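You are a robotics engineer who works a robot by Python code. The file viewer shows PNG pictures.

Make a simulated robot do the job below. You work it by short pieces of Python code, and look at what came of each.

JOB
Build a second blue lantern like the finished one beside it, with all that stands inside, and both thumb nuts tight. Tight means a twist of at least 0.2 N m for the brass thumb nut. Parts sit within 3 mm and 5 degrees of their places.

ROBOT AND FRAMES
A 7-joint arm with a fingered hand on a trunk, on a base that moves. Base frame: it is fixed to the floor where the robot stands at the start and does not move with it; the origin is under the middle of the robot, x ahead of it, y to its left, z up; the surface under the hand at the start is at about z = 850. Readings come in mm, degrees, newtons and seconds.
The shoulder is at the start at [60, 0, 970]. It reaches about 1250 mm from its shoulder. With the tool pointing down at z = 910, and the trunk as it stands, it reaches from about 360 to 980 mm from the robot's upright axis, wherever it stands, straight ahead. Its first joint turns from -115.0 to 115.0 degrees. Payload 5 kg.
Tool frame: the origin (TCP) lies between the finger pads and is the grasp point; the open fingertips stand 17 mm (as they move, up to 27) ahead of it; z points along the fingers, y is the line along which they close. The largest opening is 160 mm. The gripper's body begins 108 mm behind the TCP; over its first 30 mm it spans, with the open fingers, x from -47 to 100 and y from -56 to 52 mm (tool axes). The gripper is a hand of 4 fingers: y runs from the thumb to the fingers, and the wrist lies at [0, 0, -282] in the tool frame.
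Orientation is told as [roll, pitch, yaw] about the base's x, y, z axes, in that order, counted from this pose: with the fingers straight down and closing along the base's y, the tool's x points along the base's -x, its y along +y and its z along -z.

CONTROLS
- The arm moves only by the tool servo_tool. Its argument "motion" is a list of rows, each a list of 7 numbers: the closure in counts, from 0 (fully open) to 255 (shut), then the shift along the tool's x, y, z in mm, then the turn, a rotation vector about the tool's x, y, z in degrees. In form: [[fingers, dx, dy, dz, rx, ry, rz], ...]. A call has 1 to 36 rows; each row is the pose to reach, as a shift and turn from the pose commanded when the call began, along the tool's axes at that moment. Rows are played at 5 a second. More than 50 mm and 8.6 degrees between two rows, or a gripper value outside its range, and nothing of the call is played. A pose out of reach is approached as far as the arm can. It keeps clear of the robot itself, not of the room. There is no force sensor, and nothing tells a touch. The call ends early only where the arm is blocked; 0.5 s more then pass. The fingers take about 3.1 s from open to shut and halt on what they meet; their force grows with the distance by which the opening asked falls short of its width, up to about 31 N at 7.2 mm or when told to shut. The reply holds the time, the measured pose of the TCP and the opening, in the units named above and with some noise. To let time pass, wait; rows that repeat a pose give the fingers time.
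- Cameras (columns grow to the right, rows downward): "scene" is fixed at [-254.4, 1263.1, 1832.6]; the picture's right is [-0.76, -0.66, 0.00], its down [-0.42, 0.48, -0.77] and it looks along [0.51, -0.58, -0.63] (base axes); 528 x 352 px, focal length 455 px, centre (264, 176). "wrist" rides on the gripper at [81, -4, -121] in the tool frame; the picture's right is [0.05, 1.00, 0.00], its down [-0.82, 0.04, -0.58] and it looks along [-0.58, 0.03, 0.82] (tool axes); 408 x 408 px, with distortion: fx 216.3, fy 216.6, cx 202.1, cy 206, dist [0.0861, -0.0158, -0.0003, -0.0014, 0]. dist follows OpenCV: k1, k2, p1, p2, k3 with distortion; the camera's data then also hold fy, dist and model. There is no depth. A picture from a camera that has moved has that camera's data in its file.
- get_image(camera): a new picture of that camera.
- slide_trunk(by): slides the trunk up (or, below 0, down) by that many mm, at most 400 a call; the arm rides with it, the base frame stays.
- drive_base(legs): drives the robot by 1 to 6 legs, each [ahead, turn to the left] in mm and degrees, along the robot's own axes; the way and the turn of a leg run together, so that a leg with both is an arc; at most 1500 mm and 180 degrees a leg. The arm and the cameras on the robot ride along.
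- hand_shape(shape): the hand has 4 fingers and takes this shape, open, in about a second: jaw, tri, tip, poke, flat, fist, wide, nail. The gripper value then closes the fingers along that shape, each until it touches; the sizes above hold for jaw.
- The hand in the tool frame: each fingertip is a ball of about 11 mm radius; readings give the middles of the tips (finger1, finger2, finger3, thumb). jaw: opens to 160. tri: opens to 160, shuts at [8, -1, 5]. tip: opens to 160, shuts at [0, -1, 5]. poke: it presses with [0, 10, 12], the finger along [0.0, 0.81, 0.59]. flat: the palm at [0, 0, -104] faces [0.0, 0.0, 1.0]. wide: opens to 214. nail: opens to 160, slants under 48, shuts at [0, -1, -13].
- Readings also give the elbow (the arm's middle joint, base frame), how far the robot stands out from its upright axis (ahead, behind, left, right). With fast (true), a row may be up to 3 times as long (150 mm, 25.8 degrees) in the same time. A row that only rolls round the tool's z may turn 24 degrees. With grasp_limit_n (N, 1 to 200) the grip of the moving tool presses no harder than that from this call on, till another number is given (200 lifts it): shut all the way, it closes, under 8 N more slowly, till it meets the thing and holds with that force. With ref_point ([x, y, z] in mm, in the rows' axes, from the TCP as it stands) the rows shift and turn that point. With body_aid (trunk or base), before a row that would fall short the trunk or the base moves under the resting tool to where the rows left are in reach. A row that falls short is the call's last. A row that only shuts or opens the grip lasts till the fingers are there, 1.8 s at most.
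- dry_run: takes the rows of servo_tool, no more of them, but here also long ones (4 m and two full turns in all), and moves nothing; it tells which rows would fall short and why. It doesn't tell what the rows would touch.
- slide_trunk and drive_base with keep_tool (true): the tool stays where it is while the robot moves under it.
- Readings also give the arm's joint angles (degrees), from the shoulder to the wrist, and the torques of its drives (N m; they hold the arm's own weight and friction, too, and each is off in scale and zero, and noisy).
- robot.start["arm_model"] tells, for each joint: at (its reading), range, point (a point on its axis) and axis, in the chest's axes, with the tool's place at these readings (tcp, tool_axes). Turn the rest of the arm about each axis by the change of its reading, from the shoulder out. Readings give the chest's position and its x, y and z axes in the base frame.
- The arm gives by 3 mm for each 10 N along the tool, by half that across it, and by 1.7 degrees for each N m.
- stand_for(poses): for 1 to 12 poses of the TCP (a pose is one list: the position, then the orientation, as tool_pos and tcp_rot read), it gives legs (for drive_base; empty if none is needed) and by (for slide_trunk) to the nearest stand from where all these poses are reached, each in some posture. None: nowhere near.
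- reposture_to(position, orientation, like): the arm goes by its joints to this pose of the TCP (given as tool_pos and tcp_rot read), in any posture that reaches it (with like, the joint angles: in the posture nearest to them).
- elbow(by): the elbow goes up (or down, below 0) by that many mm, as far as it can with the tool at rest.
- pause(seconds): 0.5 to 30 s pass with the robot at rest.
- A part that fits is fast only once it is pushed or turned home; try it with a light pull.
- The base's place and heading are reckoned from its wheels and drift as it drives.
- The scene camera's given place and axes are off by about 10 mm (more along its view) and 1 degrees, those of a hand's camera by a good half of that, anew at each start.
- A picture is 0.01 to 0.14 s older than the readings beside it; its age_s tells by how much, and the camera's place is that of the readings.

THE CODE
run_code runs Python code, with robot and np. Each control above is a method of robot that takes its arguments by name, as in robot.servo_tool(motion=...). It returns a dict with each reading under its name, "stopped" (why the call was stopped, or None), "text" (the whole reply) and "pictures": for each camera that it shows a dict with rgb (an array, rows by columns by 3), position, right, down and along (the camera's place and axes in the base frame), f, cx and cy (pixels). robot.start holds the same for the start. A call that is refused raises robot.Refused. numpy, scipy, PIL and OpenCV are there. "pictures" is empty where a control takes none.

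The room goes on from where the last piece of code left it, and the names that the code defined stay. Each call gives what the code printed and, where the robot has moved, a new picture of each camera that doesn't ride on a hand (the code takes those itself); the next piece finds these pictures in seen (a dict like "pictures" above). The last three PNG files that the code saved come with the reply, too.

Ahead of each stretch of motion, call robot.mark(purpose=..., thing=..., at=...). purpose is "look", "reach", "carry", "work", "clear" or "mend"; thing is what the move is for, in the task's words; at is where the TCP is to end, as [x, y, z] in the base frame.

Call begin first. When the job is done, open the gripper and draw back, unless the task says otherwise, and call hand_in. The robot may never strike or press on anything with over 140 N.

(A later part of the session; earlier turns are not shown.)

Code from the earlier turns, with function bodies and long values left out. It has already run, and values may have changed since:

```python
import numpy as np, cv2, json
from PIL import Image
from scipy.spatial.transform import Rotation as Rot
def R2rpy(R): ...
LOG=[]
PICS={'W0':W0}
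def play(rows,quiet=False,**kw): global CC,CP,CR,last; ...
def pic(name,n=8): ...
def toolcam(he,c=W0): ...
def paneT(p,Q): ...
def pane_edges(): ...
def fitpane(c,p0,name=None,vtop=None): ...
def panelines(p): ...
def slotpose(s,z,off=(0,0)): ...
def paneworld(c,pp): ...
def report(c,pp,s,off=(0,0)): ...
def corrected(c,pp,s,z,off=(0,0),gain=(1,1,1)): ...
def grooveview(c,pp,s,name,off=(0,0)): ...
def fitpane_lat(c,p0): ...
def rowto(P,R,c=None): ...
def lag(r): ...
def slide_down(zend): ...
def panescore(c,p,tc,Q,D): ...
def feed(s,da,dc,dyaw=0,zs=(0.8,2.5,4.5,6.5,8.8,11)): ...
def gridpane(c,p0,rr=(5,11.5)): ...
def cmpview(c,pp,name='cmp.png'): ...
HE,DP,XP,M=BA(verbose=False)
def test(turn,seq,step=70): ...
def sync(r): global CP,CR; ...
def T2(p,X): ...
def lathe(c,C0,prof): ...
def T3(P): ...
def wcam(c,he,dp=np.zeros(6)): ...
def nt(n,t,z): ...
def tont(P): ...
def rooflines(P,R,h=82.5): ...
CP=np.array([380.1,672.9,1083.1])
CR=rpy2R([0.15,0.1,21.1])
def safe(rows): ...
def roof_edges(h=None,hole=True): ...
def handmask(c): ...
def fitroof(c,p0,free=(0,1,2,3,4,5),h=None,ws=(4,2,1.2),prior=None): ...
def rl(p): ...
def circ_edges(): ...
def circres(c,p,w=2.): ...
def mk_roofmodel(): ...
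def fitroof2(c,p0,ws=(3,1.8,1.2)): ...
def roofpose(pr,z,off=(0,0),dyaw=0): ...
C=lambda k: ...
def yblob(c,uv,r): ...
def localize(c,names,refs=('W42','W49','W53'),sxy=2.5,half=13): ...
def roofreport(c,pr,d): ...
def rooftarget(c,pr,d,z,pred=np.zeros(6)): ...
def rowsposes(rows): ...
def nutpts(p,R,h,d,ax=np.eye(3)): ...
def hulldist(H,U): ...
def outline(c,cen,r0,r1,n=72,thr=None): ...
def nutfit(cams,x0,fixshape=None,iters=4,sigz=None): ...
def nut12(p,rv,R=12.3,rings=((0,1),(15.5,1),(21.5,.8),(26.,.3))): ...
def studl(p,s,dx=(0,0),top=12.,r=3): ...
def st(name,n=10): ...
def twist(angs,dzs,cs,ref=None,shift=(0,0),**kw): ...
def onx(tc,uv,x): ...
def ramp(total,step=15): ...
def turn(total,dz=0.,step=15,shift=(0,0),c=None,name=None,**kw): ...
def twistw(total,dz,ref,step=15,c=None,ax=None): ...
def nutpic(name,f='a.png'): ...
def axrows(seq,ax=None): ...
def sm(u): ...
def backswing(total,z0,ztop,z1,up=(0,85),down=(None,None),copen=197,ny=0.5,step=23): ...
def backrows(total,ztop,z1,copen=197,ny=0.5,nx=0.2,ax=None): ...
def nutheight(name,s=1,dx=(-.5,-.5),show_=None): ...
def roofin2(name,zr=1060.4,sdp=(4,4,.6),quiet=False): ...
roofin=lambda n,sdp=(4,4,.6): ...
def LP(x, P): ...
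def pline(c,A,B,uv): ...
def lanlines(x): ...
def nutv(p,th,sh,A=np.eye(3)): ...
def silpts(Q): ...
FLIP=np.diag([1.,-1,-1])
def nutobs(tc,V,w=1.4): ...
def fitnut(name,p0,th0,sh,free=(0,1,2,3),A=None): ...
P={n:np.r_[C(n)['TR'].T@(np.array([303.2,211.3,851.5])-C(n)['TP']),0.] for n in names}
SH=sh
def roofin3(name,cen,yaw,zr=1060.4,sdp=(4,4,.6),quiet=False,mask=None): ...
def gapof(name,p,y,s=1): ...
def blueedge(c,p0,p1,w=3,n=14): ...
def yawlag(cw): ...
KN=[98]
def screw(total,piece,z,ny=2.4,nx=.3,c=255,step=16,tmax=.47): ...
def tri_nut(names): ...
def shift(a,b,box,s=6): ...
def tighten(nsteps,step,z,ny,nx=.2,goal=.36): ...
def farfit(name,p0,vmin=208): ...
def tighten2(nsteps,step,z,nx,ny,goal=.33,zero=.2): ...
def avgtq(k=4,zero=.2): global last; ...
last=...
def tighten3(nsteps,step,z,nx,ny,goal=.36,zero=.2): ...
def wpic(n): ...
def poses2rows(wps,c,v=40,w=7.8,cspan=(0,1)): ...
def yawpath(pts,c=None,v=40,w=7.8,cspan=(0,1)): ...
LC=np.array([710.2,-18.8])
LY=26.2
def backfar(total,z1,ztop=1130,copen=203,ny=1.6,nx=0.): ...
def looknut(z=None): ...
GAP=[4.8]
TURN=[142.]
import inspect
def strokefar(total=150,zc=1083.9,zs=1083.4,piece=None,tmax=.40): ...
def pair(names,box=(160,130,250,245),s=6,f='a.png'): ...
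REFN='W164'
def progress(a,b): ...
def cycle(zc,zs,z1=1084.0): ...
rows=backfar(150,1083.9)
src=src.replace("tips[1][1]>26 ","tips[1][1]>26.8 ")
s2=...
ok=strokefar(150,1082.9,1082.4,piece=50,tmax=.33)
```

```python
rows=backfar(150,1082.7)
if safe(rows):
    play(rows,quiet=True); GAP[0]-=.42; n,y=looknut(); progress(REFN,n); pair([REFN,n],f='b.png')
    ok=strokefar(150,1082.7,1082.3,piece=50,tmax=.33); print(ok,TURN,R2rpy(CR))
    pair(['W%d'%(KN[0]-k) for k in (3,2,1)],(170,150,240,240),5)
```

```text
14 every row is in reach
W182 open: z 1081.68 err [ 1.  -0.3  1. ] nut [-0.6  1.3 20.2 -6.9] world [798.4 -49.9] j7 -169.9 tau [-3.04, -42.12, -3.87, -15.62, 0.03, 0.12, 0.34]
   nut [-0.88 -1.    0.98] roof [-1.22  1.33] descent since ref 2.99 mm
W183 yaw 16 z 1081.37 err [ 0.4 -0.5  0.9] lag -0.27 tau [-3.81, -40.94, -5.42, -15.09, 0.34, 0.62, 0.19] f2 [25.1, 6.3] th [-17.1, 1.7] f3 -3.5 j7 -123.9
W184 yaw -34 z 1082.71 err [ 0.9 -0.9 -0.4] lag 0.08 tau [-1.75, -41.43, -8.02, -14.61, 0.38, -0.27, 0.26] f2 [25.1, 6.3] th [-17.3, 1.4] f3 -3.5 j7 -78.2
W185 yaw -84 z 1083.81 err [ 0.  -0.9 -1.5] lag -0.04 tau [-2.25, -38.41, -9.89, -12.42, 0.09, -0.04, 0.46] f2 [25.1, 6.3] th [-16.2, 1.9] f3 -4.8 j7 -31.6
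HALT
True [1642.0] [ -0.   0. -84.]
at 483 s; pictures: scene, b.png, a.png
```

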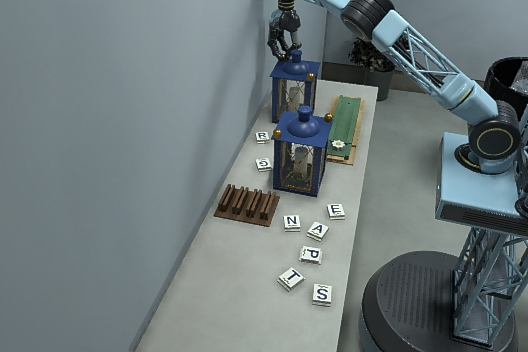

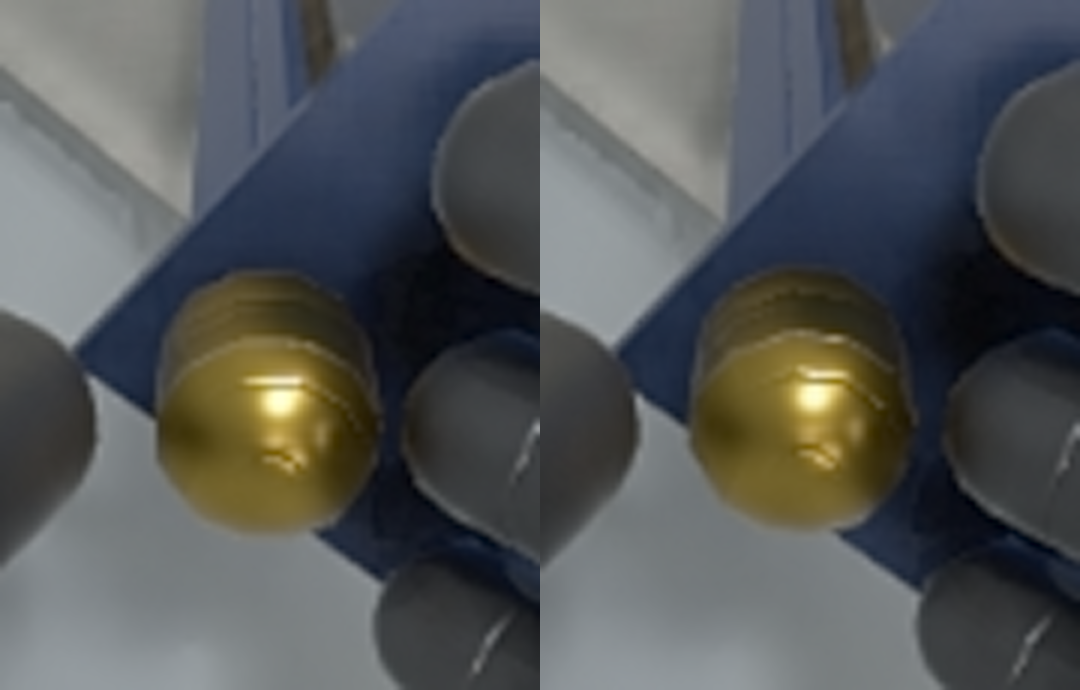

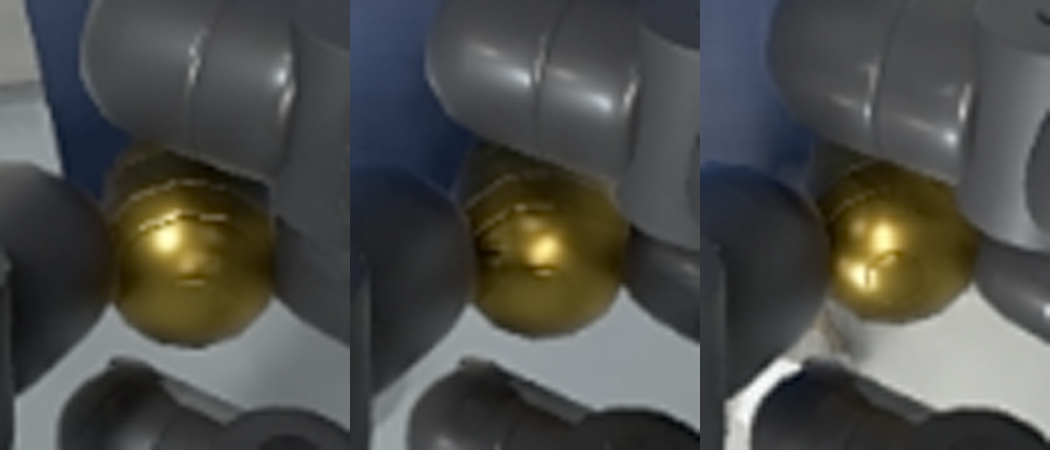

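```python
avgtq(4); cw=st('W186'); KN[0]=187
print(last['fingertips'],last['joint angles'])
for i,(cp,cr,cc,r) in enumerate(LOG):
    if 330<r['time']<385: print(i,r['time'],np.round(cp,1),np.round(R2rpy(cr)[2],1),cc,'tau7',r['joint torques'][6],r['fingertips'])
```

```text
tau7 [0.46 0.31 0.38 0.31 0.34] twist 0.160 others [ -2.29 -38.26  -9.09 -12.02   0.2   -0.04]
   W186 TP [ 793.73  -50.21 1083.8 ] err tool [-0.45 -1.14 -1.5 ] rot [  0.14  -0.03 -84.02]
[[29.9, -2.2, 2.0], [0.2, 25.1, 6.3], [-29.7, -6.7, 2.8], [0.5, -16.6, 2.5]] [-0.9, 52.8, -57.1, 64.3, 42.4, 82.6, -31.6]
155 330.3 [ 625.3   14.9 1080.3] 99.8 255.0 tau7 0.34 [[29.2, -6.3, -0.1], [-0.2, 26.4, 7.2], [-30.4, -5.5, 0.4], [-0.1, -15.4, 2.1]]
156 333.2 [ 619.6   14.3 1125.3] 135.8 140.0 tau7 0.2 [[29.8, 46.0, 6.1], [0.1, 46.7, 6.0], [-29.8, 45.4, 5.2], [0.1, -48.4, 4.0]]
157 334.1 [ 619.6   14.3 1125.3] 135.8 0 tau7 0.23 [[29.9, 89.1, 7.3], [-0.2, 88.3, 6.5], [-29.9, 118.0, -9.8], [0.3, -90.6, 5.7]]
158 337.3 [ 619.6   14.3 1125.3] 135.8 175.0 tau7 0.16 [[30.2, 35.1, 6.4], [0.4, 34.7, 7.3], [-29.8, 123.2, -13.0], [0.7, -36.7, 3.8]]
159 338.2 [ 619.6   14.3 1125.3] 135.8 0 tau7 0.18 [[31.2, 121.1, -11.8], [0.1, 88.4, 6.8], [-30.9, 120.3, -11.6], [0.0, -88.5, 5.8]]
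160 341.1 [ 619.6   14.3 1125.3] 135.8 170.0 tau7 0.23 [[29.8, 123.7, -13.8], [-0.3, 37.7, 7.0], [-29.5, 125.0, -15.6], [-0.5, -39.5, 4.3]]
161 343.2 [ 619.6   14.3 1079.9] 131.3 195.0 tau7 0.16 [[29.7, 123.8, -13.4], [0.3, 28.9, 5.8], [-29.5, 125.0, -15.6], [-0.3, -32.0, 4.3]]
162 346.2 [ 619.9   14.  1079.6] 124.8 255.0 tau7 0.25 [[29.4, 94.8, 3.9], [0.2, 20.5, 5.8], [-29.7, 95.3, 3.5], [1.0, -22.3, 4.4]]
163 346.8 [ 619.9   13.9 1079.6] 117.8 255.0 tau7 0.43 [[29.9, 93.1, 4.3], [0.4, 19.2, 6.0], [-29.8, 95.2, 5.2], [1.0, -22.3, 4.4]]
164 347.3 [ 619.8   13.9 1079.6] 110.8 255.0 tau7 0.37 [[29.9, 93.1, 4.3], [0.4, 19.2, 6.0], [-29.8, 95.2, 5.2], [1.0, -22.3, 4.4]]
165 348.3 [ 619.8   13.9 1079.6] 103.8 255.0 tau7 0.43 [[29.9, 93.1, 4.3], [0.4, 19.2, 6.0], [-29.8, 95.2, 5.2], [1.0, -22.3, 4.4]]
166 349.0 [ 619.8   13.8 1079.6] 90.8 255.0 tau7 0.34 [[29.9, 93.1, 4.3], [0.4, 19.2, 6.0], [-29.8, 95.2, 5.2], [1.0, -22.3, 4.4]]
167 352.8 [ 619.8   13.8 1079.6] 90.8 209.0 tau7 0.14 [[29.4, 124.0, -14.5], [0.7, 24.2, 6.5], [-29.8, 123.7, -13.8], [0.2, -27.0, 4.1]]
168 354.7 [ 608.8   23.8 1124.6] 134.8 120.0 tau7 0.22 [[29.4, 124.0, -14.5], [0.0, 45.9, 7.5], [-30.3, 124.6, -14.9], [-0.5, -47.7, 5.8]]
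169 355.8 [ 608.8   23.8 1124.6] 134.8 0 tau7 0.22 [[30.6, 91.1, 6.0], [0.0, 90.2, 6.1], [-29.8, 91.0, 6.4], [0.3, -89.7, 4.8]]
170 358.4 [ 608.8   23.8 1124.6] 134.8 170.0 tau7 0.21 [[29.5, 37.6, 7.0], [-0.2, 36.5, 5.2], [-30.0, 36.9, 5.2], [-0.1, -40.0, 4.0]]
171 360.2 [ 609.2   22.4 1080.6] 129.0 200.0 tau7 0.23 [[30.5, 28.4, 7.6], [-0.1, 27.9, 6.7], [-29.5, 27.4, 6.4], [0.2, -29.3, 4.1]]
172 362.5 [ 611.6   22.9 1080.1] 129.0 255.0 tau7 0.09 [[30.1, 13.0, 7.5], [-0.4, 14.7, 5.9], [-29.3, -3.6, 0.0], [0.1, -16.1, 3.2]]
173 363.1 [ 612.8   23.6 1080.1] 123.0 255.0 tau7 0.19 [[30.4, 13.4, 6.1], [-0.1, 16.1, 5.6], [-29.3, -3.6, 0.0], [-0.2, -14.9, 3.7]]
174 364.1 [ 614.1   24.2 1080.1] 117.0 255.0 tau7 0.48 [[30.2, 13.0, 6.5], [-0.1, 16.1, 5.6], [-29.3, -3.6, 0.0], [0.5, -14.1, 3.0]]
175 364.8 [ 615.5   24.7 1080.1] 111.0 255.0 tau7 0.59 [[30.4, 14.3, 6.8], [-0.7, 15.0, 6.2], [-29.3, -3.6, 0.0], [0.6, -14.1, 1.8]]
176 369.4 [ 615.5   24.7 1080.1] 111.0 192.0 tau7 0.29 [[30.0, 30.4, 6.1], [-0.2, 31.4, 6.3], [-29.9, 30.2, 6.2], [-1.0, -31.4, 4.2]]
177 375.2 [106.1 714.2 935. ] -89.0 178.0 tau7 0.14 [[29.9, 33.8, 5.9], [-0.5, 34.7, 6.3], [-30.1, 33.6, 6.3], [0.1, -37.1, 3.4]]
178 377.1 [ 99.5 723.1 872.4] -65.0 196.0 tau7 0.18 [[30.1, 28.9, 6.8], [0.0, 28.8, 6.0], [-29.5, 29.4, 6.3], [0.1, -30.7, 4.1]]
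179 380.0 [ 98.9 724.4 871.8] -65.0 228 tau7 0.14 [[29.8, 15.5, 4.6], [0.2, 22.0, 7.1], [-30.2, 15.2, 5.2], [0.2, -22.2, 4.3]]
180 381.6 [ 98.9 724.4 902.8] -65.0 228 tau7 0.23 [[30.0, 17.3, 5.7], [0.2, 22.0, 7.1], [-30.3, 17.5, 6.4], [0.3, -22.4, 4.6]]
at 485 s; pictures: scene
```

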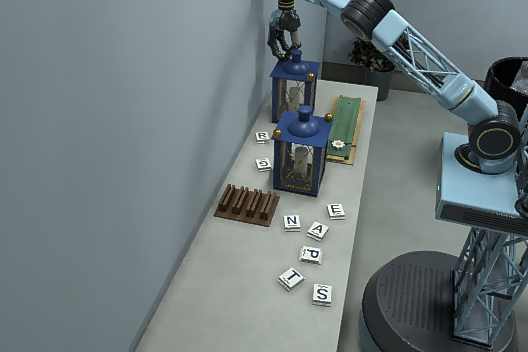

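```python
robot.mark(purpose='reach',thing='second brass thumb nut',at=[805.5,-61.0,1080.3])
r=play([[198.,0,0,0,0,0,0]])
GAP[0]=0.; n='W%d'%KN[0]; KN[0]+=1; pic(n,10); cw=C(n); zz=cw['TP'][2]-1060.7
for t in (-12.,-6.,0.,6.,12.):
    o=fitnut(n,[0.,3.,zz],t,SH,free=(0,1,3)); print(np.round(o[0],1),'%.3f'%o[2],np.round((cw['TP']+cw['TR']@o[0][:3])[:2],1))
print(cw['TP'],R2rpy(cw['TR']))
pair([n],(150,120,270,260),7); pair([n],(0,0,408,408),2,'b.png')
```

```text
t 487.2 cmd [ 794.82  -49.64 1082.3 ] [ -0.   0. -84.] 198.0 | meas [794.1, -49.0, 1082.4] [0.0, -0.1, -84.2] open 38.9  
  tips [[30.3, 27.6, 5.9], [-0.4, 33.4, 6.4], [-30.0, 29.2, 7.4], [0.0, -31.2, 4.0]] 
  q [-0.9, 52.9, -57.1, 64.4, 42.5, 82.4, -31.6] tau [-2.65, -42.66, -10.91, -12.51, -0.03, 0.17, 0.18]
[  0.4   5.3  21.5 -20.7] 0.412 [799.6 -48.8]
[-0.2  5.1 21.5 -1.9] 0.232 [799.6 -49.5]
[ 0.9  5.1 21.5 -6.5] 0.217 [799.4 -48.4]
[ 0.6  5.3 21.5 12.1] 0.378 [799.6 -48.6]
[-0.2  5.2 21.5 -1.7] 0.253 [799.6 -49.5]
[ 794.43  -49.76 1082.25] [ -0.01  -0.02 -84.12]
at 487 s; pictures: scene, a.png, b.png
```

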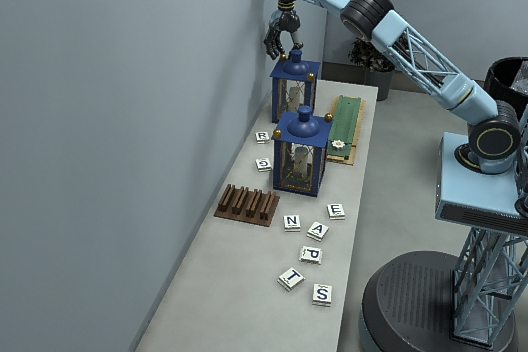

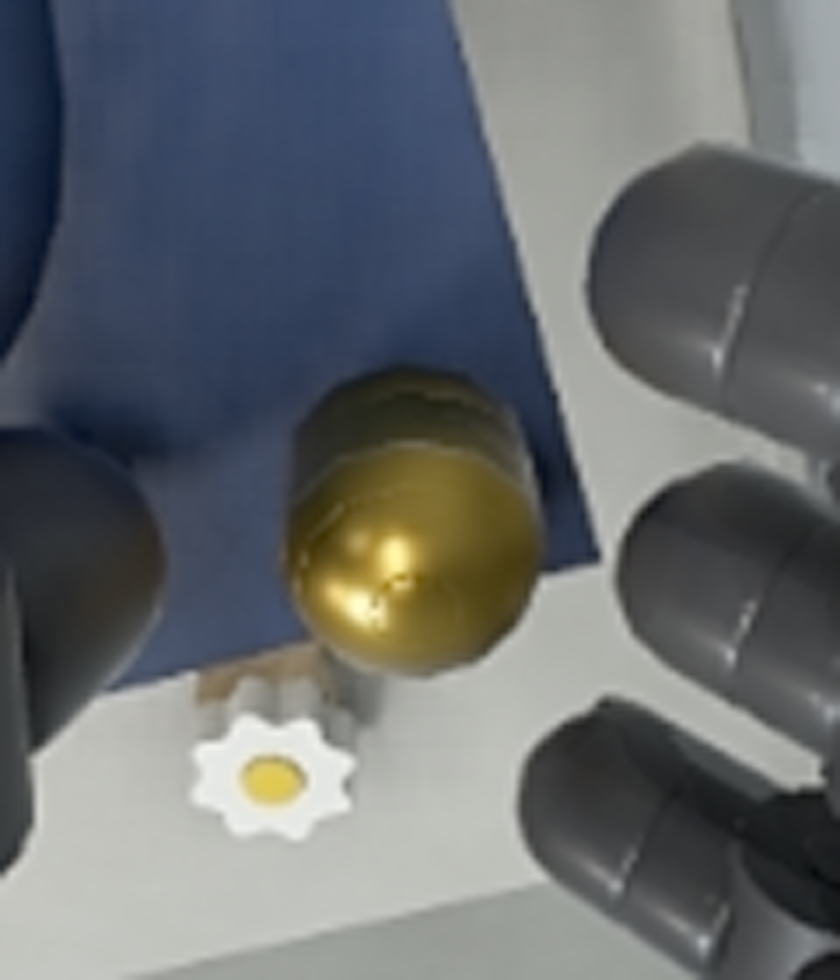

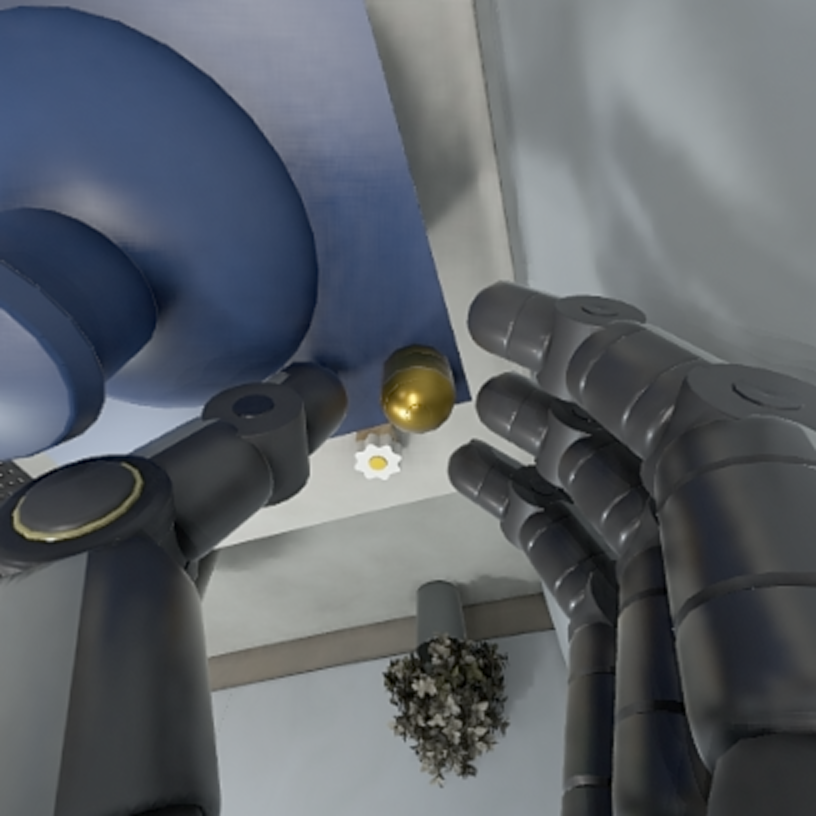

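```python
AX=np.array([799.7,-49.0])
rows=axrows([(-5,1081.9,3.5,2.2,198),(-12,1081.0,10.0,-.2,199),(-16,1080.6,13.8,-1.,200)])
if safe(rows):
    r=play(rows,grasp_limit_n=200)
    n='W%d'%KN[0]; KN[0]+=1; pic(n,10); cw=C(n); zz=cw['TP'][2]-1060.7
    for t in (0.,6.,12.,18.,24.):
        o=fitnut(n,[13.8,-1.,zz],t,SH,free=(0,1,3)); print(np.round(o[0],1),'%.3f'%o[2],np.round((cw['TP']+cw['TR']@o[0][:3])[:2],1))
    print(cw['TP'],R2rpy(cw['TR']),CR.T@(cw['TP']-CP))
    pair([n],(150,120,270,260),7)
```

```text
3 every row is in reach
t 488.4 cmd [ 805.8   -61.42 1080.6 ] [ -0.   0. -68.] 200.0 | meas [807.1, -62.7, 1081.0] [-0.1, 0.0, -68.1] open 34.2  
  tips [[29.4, 26.8, 6.4], [0.3, 27.8, 6.4], [-30.0, 27.5, 7.1], [0.4, -29.6, 3.8]] 
  q [2.6, 53.0, -53.0, 61.1, 40.0, 82.6, -46.2] tau [-2.63, -43.24, -10.03, -12.77, 0.16, 0.02, 0.26]
[15.5 -1.7 19.8  4.7] 0.202 [799.5 -48.3]
[15.5 -1.7 19.8  5.3] 0.218 [799.5 -48.3]
[15.5 -1.7 19.8  4.8] 0.201 [799.5 -48.3]
[15.5 -1.7 19.8 34.4] 0.195 [799.5 -48.3]
[15.5 -1.7 19.8 34.4] 0.194 [799.5 -48.3]
[ 806.85  -62.02 1080.46] [ -0.09   0.03 -68.  ] [-0.95  0.75  0.14]
at 488 s; pictures: scene, a.png
```

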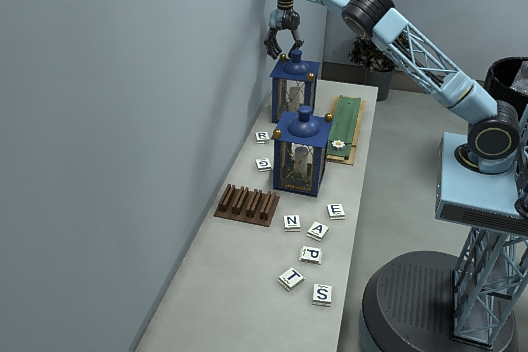

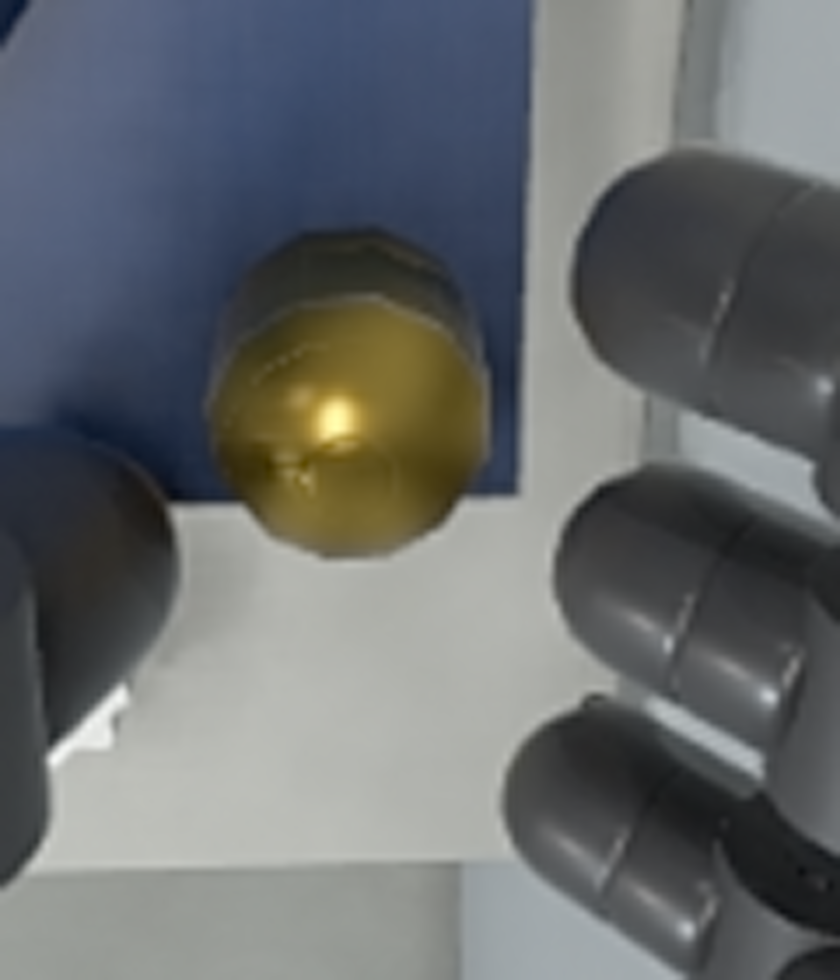

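```python
print(FLIP, SH)
for k in sorted(P,key=lambda s:int(s[1:]) if s[1:].isdigit() else -1)[-14:]: print(k,np.round(P[k],1),np.round(R2rpy(C(k)['TR'])[2],1) if k in PICS else '')
tc=toolcam(HE,PICS[n]); V=nutv(np.array([15.5,-1.7,19.8]),4.7,SH,FLIP); print([np.round(v[:3]-[15.5,-1.7,19.8],1) for v in V])
```

```text
[[ 1.  0.  0.]
 [ 0. -1.  0.]
 [ 0.  0. -1.]] [12.92 15.53 10.47 19.82  3.95 24.24]
W145 [15.  -1.1 19.8 14.3] 129.2
W151 [ 8.7 -7.3 81.3 -5.8] -89.0
W152 [ 1.9 -1.2 19.7 -1.2] -65.1
W153 [-0.3  2.  18.3  3.3] -65.2
W162 [ -0.7   0.8  16.4 -22.9] 65.7
W164 [-1.   2.  19.8  3.3] 65.8
W166 [-0.3  0.7 19.   4.7] 65.9
W168 [-1.8  1.3 19.6  0.1] 66.1
W170 [ 1.6 -0.1 20.1  2.8] 66.0
W172 [-0.   1.  21.   6.5] 66.0
W174 [ 1.   0.3 21.2  6.4] 65.9
W176 [ 1.2  1.7 19.9 11.5] 65.9
W178 [-1.   2.3 20.9 17.7] 65.6
W182 [-0.6  1.3 20.2 -6.9] 65.7
[array([[ 12.2,  -4.4,   0. ],
       [  8.4,  -9.9,   0. ],
       [  2.3, -12.7,   0. ]]), array([[ 12.2,  -4.4, -15.5],
       [  8.4,  -9.9, -15.5],
       [  2.3, -12.7, -15.5]]), array([[  9.9,  -3.5, -19.8],
       [  6.8,  -8. , -19.8],
       [  1.9, -10.3, -19.8]]), array([[  3.7,  -1.3, -24.2],
       [  2.6,  -3. , -24.2],
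       [  0.7,  -3.9, -24.2]])]
at 488 s; pictures: none, as the robot has not moved
```

```python
AX=np.array([799.5,-48.3])
r=play(axrows([(6,1080.3,13.4,-1.,200)]))
n='W%d'%KN[0]; KN[0]+=1; pic(n,10); cw=C(n); zz=cw['TP'][2]-1060.7
o=min((fitnut(n,[13.8,-1.,zz],t,SH,free=(0,1,3)) for t in (4.,10.,16.)),key=lambda o:o[2]); y=o[0]; P[n]=y
print(np.round(y,1),cw['TP'],CR.T@(cw['TP']-CP))
if 12.8<y[0]<15.1 and abs(y[1]+1)<1.3 and 1079.6<cw['TP'][2]<1081.2:
    robot.mark(purpose='work',thing='second brass thumb nut',at=[float(v) for v in np.round(CP,1)])
    dy=y[1]-1.3
    rows=[[255.,0,0,0,0,0,0]]+[[255.,0,float(dy*u),0,0,0,0] for u in (.2,.4,.6,.8,1,1)]
    r=play(rows); cw=st('W%d'%KN[0]); KN[0]+=1
    pair([n,'W%d'%(KN[0]-1)],(160,130,250,245),6)
```

```text
t 489.0 cmd [ 804.15  -60.91 1080.3 ] [ -0.   0. -74.] 200.0 | meas [803.6, -61.3, 1080.3] [-0.1, -0.1, -74.2] open 33.8  
  tips [[30.0, 28.0, 6.3], [0.3, 27.8, 6.4], [-29.7, 27.7, 7.3], [-0.4, -30.0, 4.9]] 
  q [2.0, 53.0, -53.9, 61.8, 40.5, 82.5, -40.6] tau [-2.55, -42.78, -9.85, -14.17, 0.01, 0.19, 0.16]
[13.6 -1.1 19.4 13.9] [ 803.99  -61.07 1080.07] [-0.11 -0.2   0.23]
t 491.6 cmd [ 801.85  -61.57 1080.3 ] [ -0.   0. -74.] 255.0 | meas [801.9, -63.0, 1079.8] [0.0, 0.0, -74.2] open 8.3  
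  tips [[30.0, 13.8, 7.0], [0.0, 14.8, 6.0], [-30.1, -3.8, 0.2], [-0.4, -16.4, 3.5]] 
  q [1.5, 53.2, -54.9, 62.5, 41.4, 82.4, -41.2] tau [-3.82, -42.15, -8.62, -13.29, 0.21, 0.89, 0.12]
   W190 TP [ 802.36  -62.81 1080.22] err tool [-1.34  0.15  0.08] rot [ -0.03  -0.   -74.17]
at 492 s; pictures: scene, a.png
```

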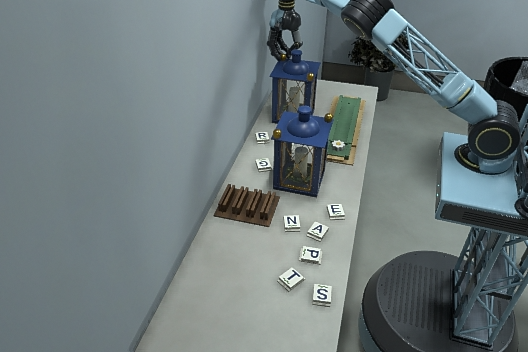

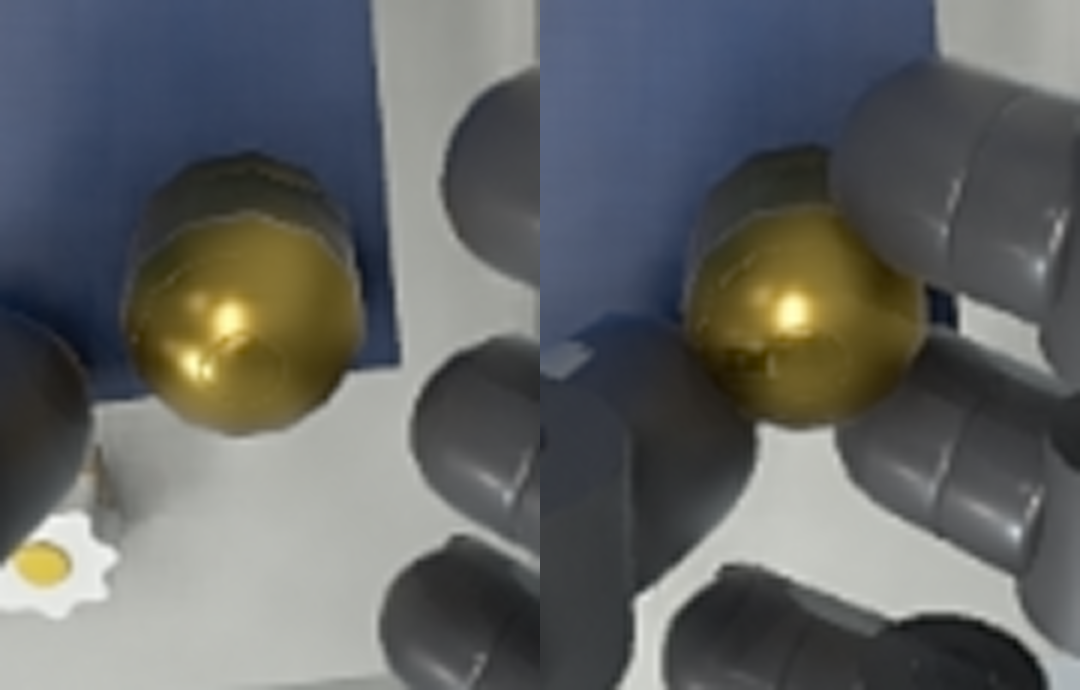

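```python
NX,NY=13.6,1.3; AX=(CP+CR@np.array([NX,NY,0]))[:2]; print(AX)
names=tighten3(4,6,1080.3,NX,NY)
print(last['fingertips'])
pair(['W190']+names,(170,140,240,230),4)
```

```text
[799.35 -48.13]
W191 yaw -80.0 z 1080.21 err [-1.4 -0.1  0.1] lag 0.04 twist 0.10 tau [-4.43, -42.38, -9.46, -13.49, 0.6, 0.47] f1 [13.8, 7.0] f2 [14.8, 6.0] th [-16.2, 2.5]
W192 yaw -85.4 z 1079.91 err [-0.9 -0.4  0.4] lag 0.55 twist 0.29 tau [-5.33, -42.94, -9.98, -13.57, 0.67, 0.99] f1 [12.2, 7.7] f2 [14.8, 6.0] th [-14.9, 1.8]
W193 yaw -91.5 z 1080.07 err [-2.  -0.5  0.2] lag 0.50 twist 0.19 tau [-2.95, -41.52, -9.7, -11.73, 0.12, 1.16] f1 [12.2, 7.7] f2 [14.8, 6.0] th [-14.9, 1.8]
W194 yaw -97.5 z 1079.97 err [-1.4 -0.2  0.3] lag 0.53 twist 0.32 tau [-5.3, -41.47, -8.24, -12.18, 1.01, 1.32] f1 [12.1, 6.1] f2 [14.8, 6.0] th [-14.9, 1.8]
[[30.5, 12.1, 6.1], [0.0, 14.8, 6.0], [-30.1, -3.8, 0.2], [0.3, -14.9, 1.8]]
at 494 s; pictures: scene, a.png
```

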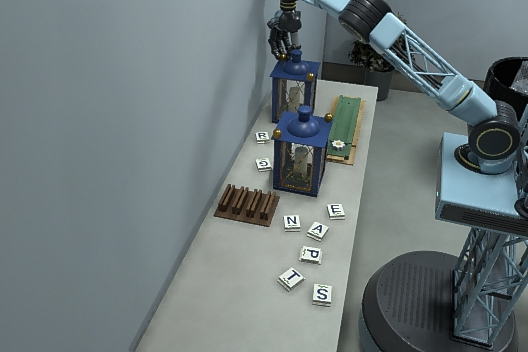

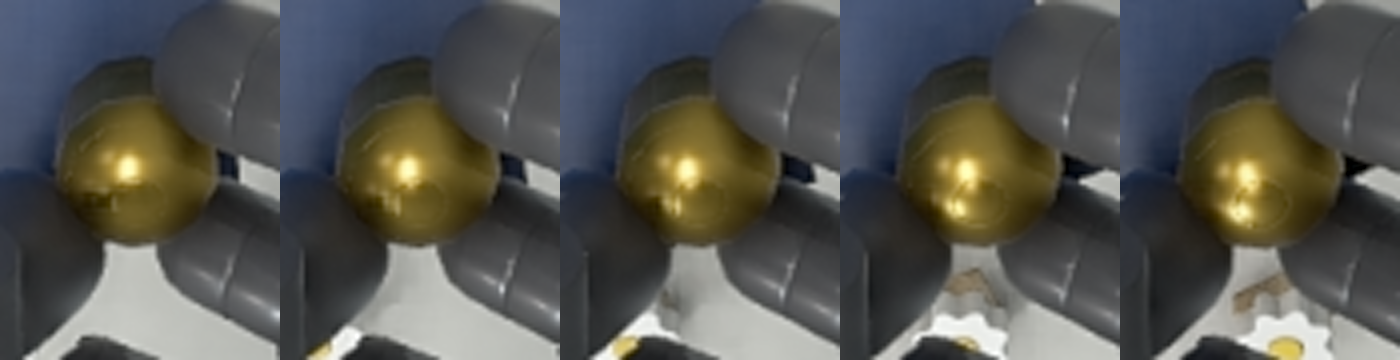

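```python
avgtq(6)
for n in ['W189','W190']+names:
    cw=C(n); zz=cw['TP'][2]-1060.7
    os_=sorted((fitnut(n,[14.,1.3,zz],t,SH,free=(0,1,3)) for t in (2.,8.,14.,20.,26.)),key=lambda o:o[2])
    print(n,'yaw %.1f'%R2rpy(cw['TR'])[2],[(np.round(o[0][[0,1,3]],1).tolist(),round(o[2],2)) for o in os_[:3]])
pair(['W190','W192','W194'],(180,148,230,202),10)
```

```text
tau7 [0.52 0.5  0.48 0.61 0.53 0.56 0.63] twist 0.347 others [ -5.93 -41.2   -7.92 -12.79   1.14   1.4 ]
W189 yaw -74.2 [([15.6, 2.2, 9.0], np.float64(0.38)), ([13.0, -1.1, 22.0], np.float64(0.39)), ([14.1, 2.4, 9.0], np.float64(0.54))]
W190 yaw -74.2 [([14.5, 1.0, 13.2], np.float64(0.32)), ([14.5, 1.2, 16.4], np.float64(0.36)), ([14.5, 1.2, 16.4], np.float64(0.38))]
W191 yaw -80.0 [([14.2, 1.1, 10.4], np.float64(0.42)), ([14.6, 1.5, 18.8], np.float64(0.42)), ([14.3, 1.3, 2.8], np.float64(0.45))]
W192 yaw -85.4 [([14.7, 1.4, -7.0], np.float64(0.28)), ([14.7, 1.4, 24.3], np.float64(0.3)), ([14.5, 1.2, 14.1], np.float64(0.32))]
W193 yaw -91.5 [([14.8, 1.8, 22.7], np.float64(0.22)), ([14.7, 1.8, -7.3], np.float64(0.23)), ([14.7, 1.8, 22.5], np.float64(0.24))]
W194 yaw -97.5 [([14.5, 1.9, 23.6], np.float64(0.18)), ([14.5, 1.9, 23.6], np.float64(0.18)), ([14.5, 1.9, 23.7], np.float64(0.19))]
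at 497 s; pictures: scene, a.png
```

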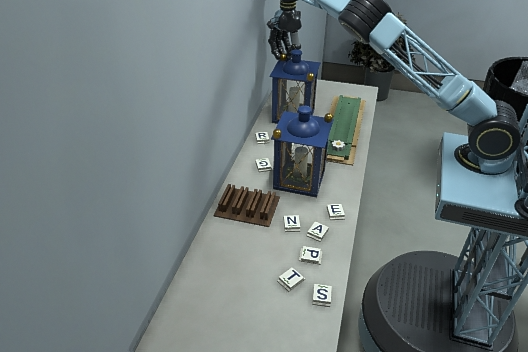

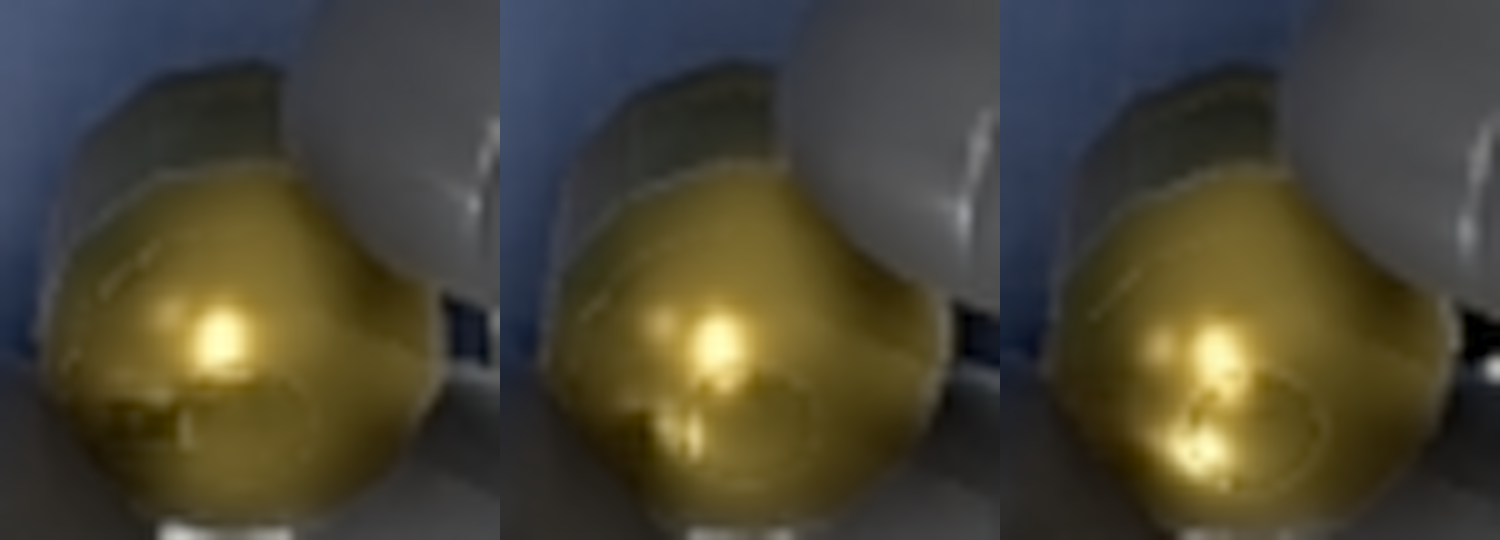

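```python
am=robot.start['arm_model']; print(type(am), am.keys() if isinstance(am,dict) else am)
print([k for k in last.keys()])
print(am)
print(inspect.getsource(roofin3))
pic('W195',8); KN[0]=196
pair(['W189','W195'],(60,0,330,300),2.6)
```

```text
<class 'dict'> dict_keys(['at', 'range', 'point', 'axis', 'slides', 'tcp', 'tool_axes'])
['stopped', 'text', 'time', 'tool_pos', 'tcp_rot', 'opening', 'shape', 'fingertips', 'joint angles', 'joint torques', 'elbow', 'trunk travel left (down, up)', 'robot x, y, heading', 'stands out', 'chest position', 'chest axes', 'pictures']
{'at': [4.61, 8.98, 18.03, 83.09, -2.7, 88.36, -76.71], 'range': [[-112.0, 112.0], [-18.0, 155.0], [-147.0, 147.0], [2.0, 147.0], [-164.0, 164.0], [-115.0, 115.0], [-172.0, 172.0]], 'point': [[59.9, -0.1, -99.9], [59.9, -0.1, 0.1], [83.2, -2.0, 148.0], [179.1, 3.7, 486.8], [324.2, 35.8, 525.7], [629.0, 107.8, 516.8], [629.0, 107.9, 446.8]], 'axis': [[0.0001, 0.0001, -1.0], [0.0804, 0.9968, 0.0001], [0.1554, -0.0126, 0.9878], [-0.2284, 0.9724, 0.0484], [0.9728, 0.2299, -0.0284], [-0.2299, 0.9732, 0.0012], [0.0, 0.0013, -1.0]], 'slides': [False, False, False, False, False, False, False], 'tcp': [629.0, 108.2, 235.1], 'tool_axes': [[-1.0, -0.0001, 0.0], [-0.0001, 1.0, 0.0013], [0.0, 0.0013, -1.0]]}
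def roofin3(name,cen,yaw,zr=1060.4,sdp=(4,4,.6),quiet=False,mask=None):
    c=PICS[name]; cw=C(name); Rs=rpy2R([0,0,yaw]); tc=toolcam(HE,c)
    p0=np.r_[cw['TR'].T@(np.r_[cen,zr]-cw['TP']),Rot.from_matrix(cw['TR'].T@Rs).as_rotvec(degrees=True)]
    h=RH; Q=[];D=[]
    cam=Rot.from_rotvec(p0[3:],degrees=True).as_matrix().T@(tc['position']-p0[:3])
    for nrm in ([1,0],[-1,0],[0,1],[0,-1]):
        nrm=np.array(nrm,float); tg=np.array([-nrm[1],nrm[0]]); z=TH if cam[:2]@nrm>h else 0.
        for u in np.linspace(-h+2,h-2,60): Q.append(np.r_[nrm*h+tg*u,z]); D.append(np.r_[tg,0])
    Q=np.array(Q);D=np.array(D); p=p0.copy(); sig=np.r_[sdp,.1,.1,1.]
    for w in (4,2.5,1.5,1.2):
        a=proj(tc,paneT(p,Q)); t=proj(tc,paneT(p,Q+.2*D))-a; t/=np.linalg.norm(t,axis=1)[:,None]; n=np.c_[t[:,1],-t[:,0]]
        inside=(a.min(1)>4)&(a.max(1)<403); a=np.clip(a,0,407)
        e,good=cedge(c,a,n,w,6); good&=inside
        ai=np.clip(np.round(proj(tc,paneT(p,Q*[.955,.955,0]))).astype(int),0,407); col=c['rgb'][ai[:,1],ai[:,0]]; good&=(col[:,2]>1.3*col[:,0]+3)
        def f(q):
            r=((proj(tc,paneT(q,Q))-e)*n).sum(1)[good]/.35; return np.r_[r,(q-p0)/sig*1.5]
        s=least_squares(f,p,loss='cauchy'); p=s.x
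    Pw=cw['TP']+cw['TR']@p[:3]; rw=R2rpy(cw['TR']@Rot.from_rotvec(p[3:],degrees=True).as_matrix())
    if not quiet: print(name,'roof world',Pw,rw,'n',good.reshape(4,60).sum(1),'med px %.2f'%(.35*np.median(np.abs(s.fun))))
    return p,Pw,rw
at 497 s; pictures: a.png
```

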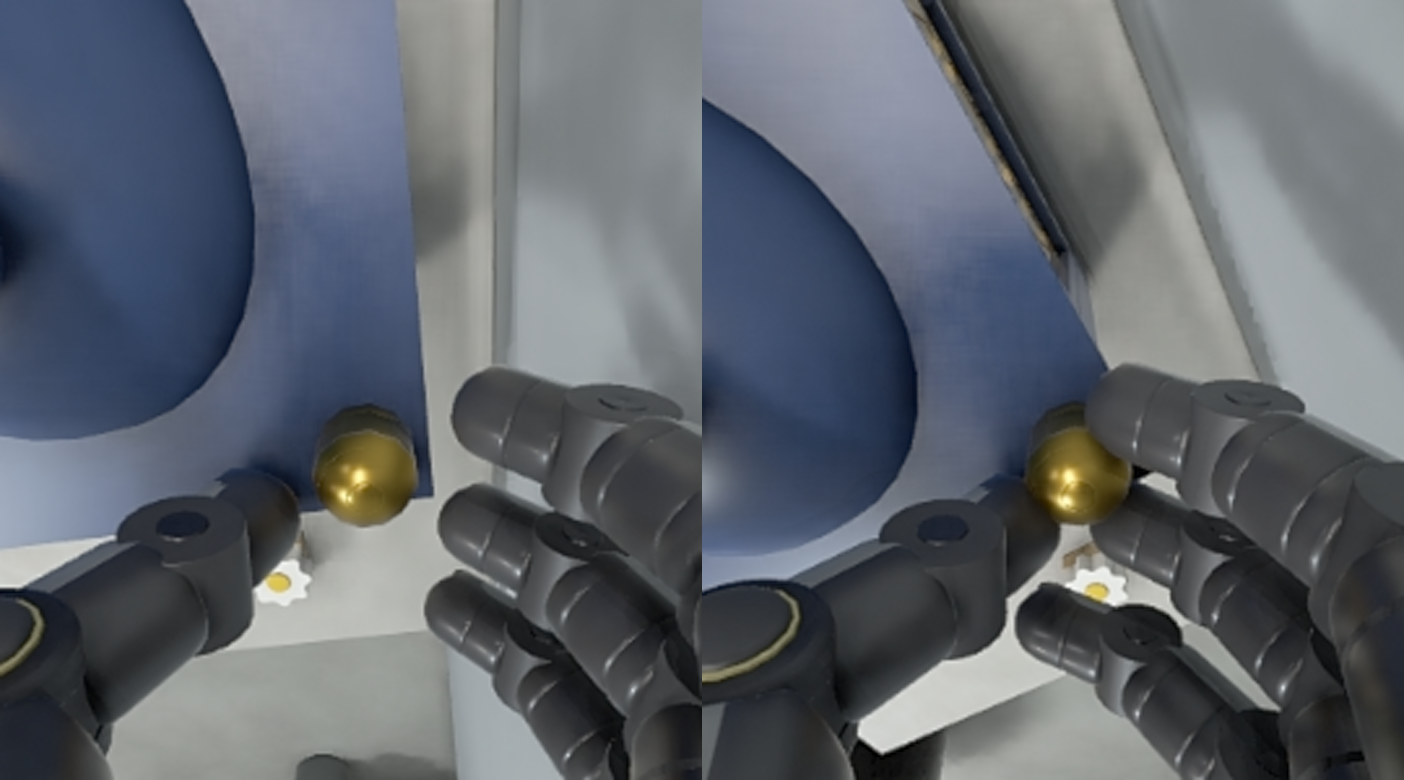

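```python
for n in ('W187','W189','W192','W194','W195'): roofin3(n,LC,LY)
def fk(q):
    pts=[np.array(p,float) for p in am['point']]; ax=[np.array(a,float) for a in am['axis']]; tcp=np.array(am['tcp'],float); T=np.array(am['tool_axes'],float).T
    for i in range(7):
        R=Rot.from_rotvec(ax[i]/np.linalg.norm(ax[i])*(q[i]-am['at'][i]),degrees=True).as_matrix()
        for j in range(i+1,7): pts[j]=pts[i]+R@(pts[j]-pts[i]); ax[j]=R@ax[j]
        tcp=pts[i]+R@(tcp-pts[i]); T=R@T
    return pts,ax,tcp,T
def wrench(q,dtau,p=(14.5,1.8,7.),sig=(1.,1.5,1.,1.,.2,.15,.02)):
    pts,ax,tcp,T=fk(q); x=tcp+T@np.array(p)
    J=np.array([np.r_[T.T@np.cross(a,(x-o))/1000,(T.T@a)[2]] for o,a in zip(pts,ax)])
    w=np.linalg.lstsq(J/np.array(sig)[:,None],dtau/np.array(sig),rcond=None)[0]; return w,dtau-J@w
free=np.array([-2.6,-42.8,-10.3,-13.2,.05,.13,.2])
print(wrench(last['joint angles'],np.array([-5.93,-41.2,-7.92,-12.79,1.14,1.4,.547])-free))
# free tau7 readings at the far stud
T7=[r['joint torques'][6] for cp,cr,cc,r in LOG if r['time']>395 and cc<210]; print(np.mean(T7),np.std(T7),len(T7))
for cp,cr,cc,r in LOG:
    if 360<r['time']<370: print(r['time'],r['joint angles'],r['joint torques'])
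```

```text
W187 roof world [ 711.99  -19.93 1059.21] [ 0.   -0.   26.38] n [ 1 36  0  7] med px 0.10
W189 roof world [ 711.5   -18.85 1060.41] [-0.   -0.   26.31] n [ 0 33  0  9] med px 0.10
W192 roof world [ 711.19  -16.84 1060.4 ] [ 0.  -0.  25.7] n [ 0 24  0  8] med px 0.10
W194 roof world [ 711.76  -17.17 1061.65] [ 0.    0.01 24.93] n [ 6 12  0  1] med px 0.24
W195 roof world [ 711.01  -17.91 1061.4 ] [-0.    0.   25.84] n [ 6 16  0  2] med px 0.19
(array([ 4.77, -2.89,  1.54,  0.4 ]), array([ 0.4 ,  0.47, -0.43,  0.01,  0.07,  0.02, -0.  ]))
0.21846153846153846 0.05418574235494253 13
360.2 [-27.8, 37.8, -68.9, 100.1, 37.6, 69.2, 112.4] [-3.4, -27.05, -10.52, -13.61, 0.02, 0.13, 0.23]
362.5 [-27.6, 38.1, -68.7, 99.8, 37.7, 69.2, 112.6] [-1.58, -28.63, -12.17, -14.31, -0.15, -0.47, 0.09]
363.1 [-28.0, 39.2, -69.9, 99.5, 38.8, 70.0, 117.9] [-0.99, -28.03, -12.78, -14.29, -0.56, -0.84, 0.19]
364.1 [-28.4, 39.9, -70.8, 99.4, 39.7, 70.5, 122.5] [-1.75, -29.3, -12.33, -14.5, 0.11, -0.17, 0.48]
364.8 [-28.6, 41.0, -71.9, 99.0, 40.8, 71.5, 128.2] [-1.89, -30.75, -14.57, -15.2, 0.08, -0.66, 0.59]
369.4 [-28.7, 41.0, -72.1, 99.0, 40.9, 71.5, 128.7] [-2.4, -27.46, -11.37, -13.38, -0.1, 0.28, 0.29]
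at 497 s; pictures: none, as the robot has not moved
```

```python
print(last['robot x, y, heading'],last['stands out'],CP,R2rpy(CR))
```

```text
[-82.0, -29.8, 23.1] [872.0, 310.0, 350.0, 437.0] [ 796.17  -61.42 1080.3 ] [ -0.   0. -98.]
at 497 s; pictures: none, as the robot has not moved
```

```python
robot.mark(purpose='clear',thing='second brass thumb nut',at=[480.,-133.,1180.])
play([[198.,0,0,0,0,0,0]]); st('W196')
x,y_,z=CP
rows=yawpath([(x,y_,1105,0),(x-5,y_-6,1140,0),(x-35,y_-28,1178,-8),(680,-120,1190,-45),(560,-135,1186,-92),(480,-133,1180,-124)],c=0,v=42,w=8.0,cspan=(.4,1))
for (p,R),rw in zip(rowsposes(rows),rows): print(np.round(p),round(R2rpy(R)[2]),rw[0],'wall dist of TCP %.0f'%(84-(p[:2]-[798.5,-49])@[np.cos(.454),np.sin(.454)]))
print(safe(rows))
```

```text
t 498.6 cmd [ 796.17  -61.42 1080.3 ] [ -0.   0. -98.] 198.0 | meas [794.1, -60.3, 1079.0] [0.1, 0.2, -97.9] open 37.5  
  tips [[30.4, 28.5, 6.0], [0.0, 28.2, 6.2], [-30.3, 27.9, 6.0], [-0.1, -31.3, 4.4]] 
  q [-0.7, 54.2, -59.5, 64.2, 44.9, 83.3, -19.6] tau [-2.58, -41.7, -10.93, -12.41, 0.14, 0.09, 0.22]
   W196 TP [ 794.71  -61.43 1079.61] err tool [-0.21 -1.44  0.69] rot [  0.16   0.18 -97.91]
[ 796.  -61. 1090.] -98 198.0 wall dist of TCP 92
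[ 795.  -63. 1121.] -98 198.0 wall dist of TCP 93
[ 783.  -75. 1157.] -96 198.0 wall dist of TCP 109
[ 759.  -90. 1179.] -89 198.0 wall dist of TCP 137
[ 739. -100. 1183.] -82 198.0 wall dist of TCP 159
[ 723. -107. 1187.] -74 198.0 wall dist of TCP 177
[ 708. -113. 1189.] -66 198.0 wall dist of TCP 193
[ 692. -117. 1190.] -59 198.0 wall dist of TCP 209
[ 675. -121. 1190.] -51 182.0 wall dist of TCP 227
[ 656. -125. 1190.] -43 165.0 wall dist of TCP 245
[ 637. -128. 1189.] -35 148.0 wall dist of TCP 264
[ 617. -131. 1189.] -28 132.0 wall dist of TCP 283
[ 596. -133. 1188.] -20 116.0 wall dist of TCP 303
[ 576. -135. 1187.] -12 99.0 wall dist of TCP 321
[ 557. -135. 1186.] -5 82.0 wall dist of TCP 339
[ 537. -135. 1185.] 3 66.0 wall dist of TCP 356
[ 518. -135. 1183.] 11 50.0 wall dist of TCP 374
[ 499. -134. 1182.] 18 33.0 wall dist of TCP 390
[ 485. -133. 1180.] 24 16.0 wall dist of TCP 403
[ 480. -133. 1180.] 26 0.0 wall dist of TCP 407
20 every row is in reach
True
at 499 s; pictures: scene
```

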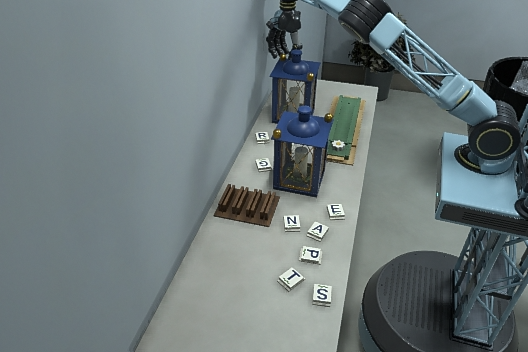

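```python
r=play(rows)
pic('F1',12); pair(['F1'],(0,0,408,408),2.4,'a.png'); pair(['F1'],(130,130,280,330),5.5,'b.png')
S=np.mean([robot.get_image(camera='scene')['pictures']['scene']['rgb'].astype(np.float32) for i in range(10)],0)
im=cv2.resize(S[40:205,245:365],None,fx=6,fy=6,interpolation=cv2.INTER_CUBIC); Image.fromarray((np.clip(im/255,0,1)**.7*255).astype(np.uint8)).save('c.png')
```

```text
t 503.1 cmd [ 480. -133. 1180.] [ 0.  0. 26.] 0.0 | meas [479.7, -129.9, 1177.8] [-0.1, 0.1, 26.1] open 99.3  
  tips [[30.5, 62.5, 5.7], [-0.4, 62.1, 6.4], [-29.8, 62.0, 6.1], [0.2, -62.6, 4.0]] 
  q [-7.7, 5.9, -47.3, 109.5, 4.6, 66.6, -134.4] tau [-2.98, -15.84, 0.25, -16.24, 0.07, 0.32, 0.17]
at 504 s; pictures: scene, a.png, b.png, c.png
```

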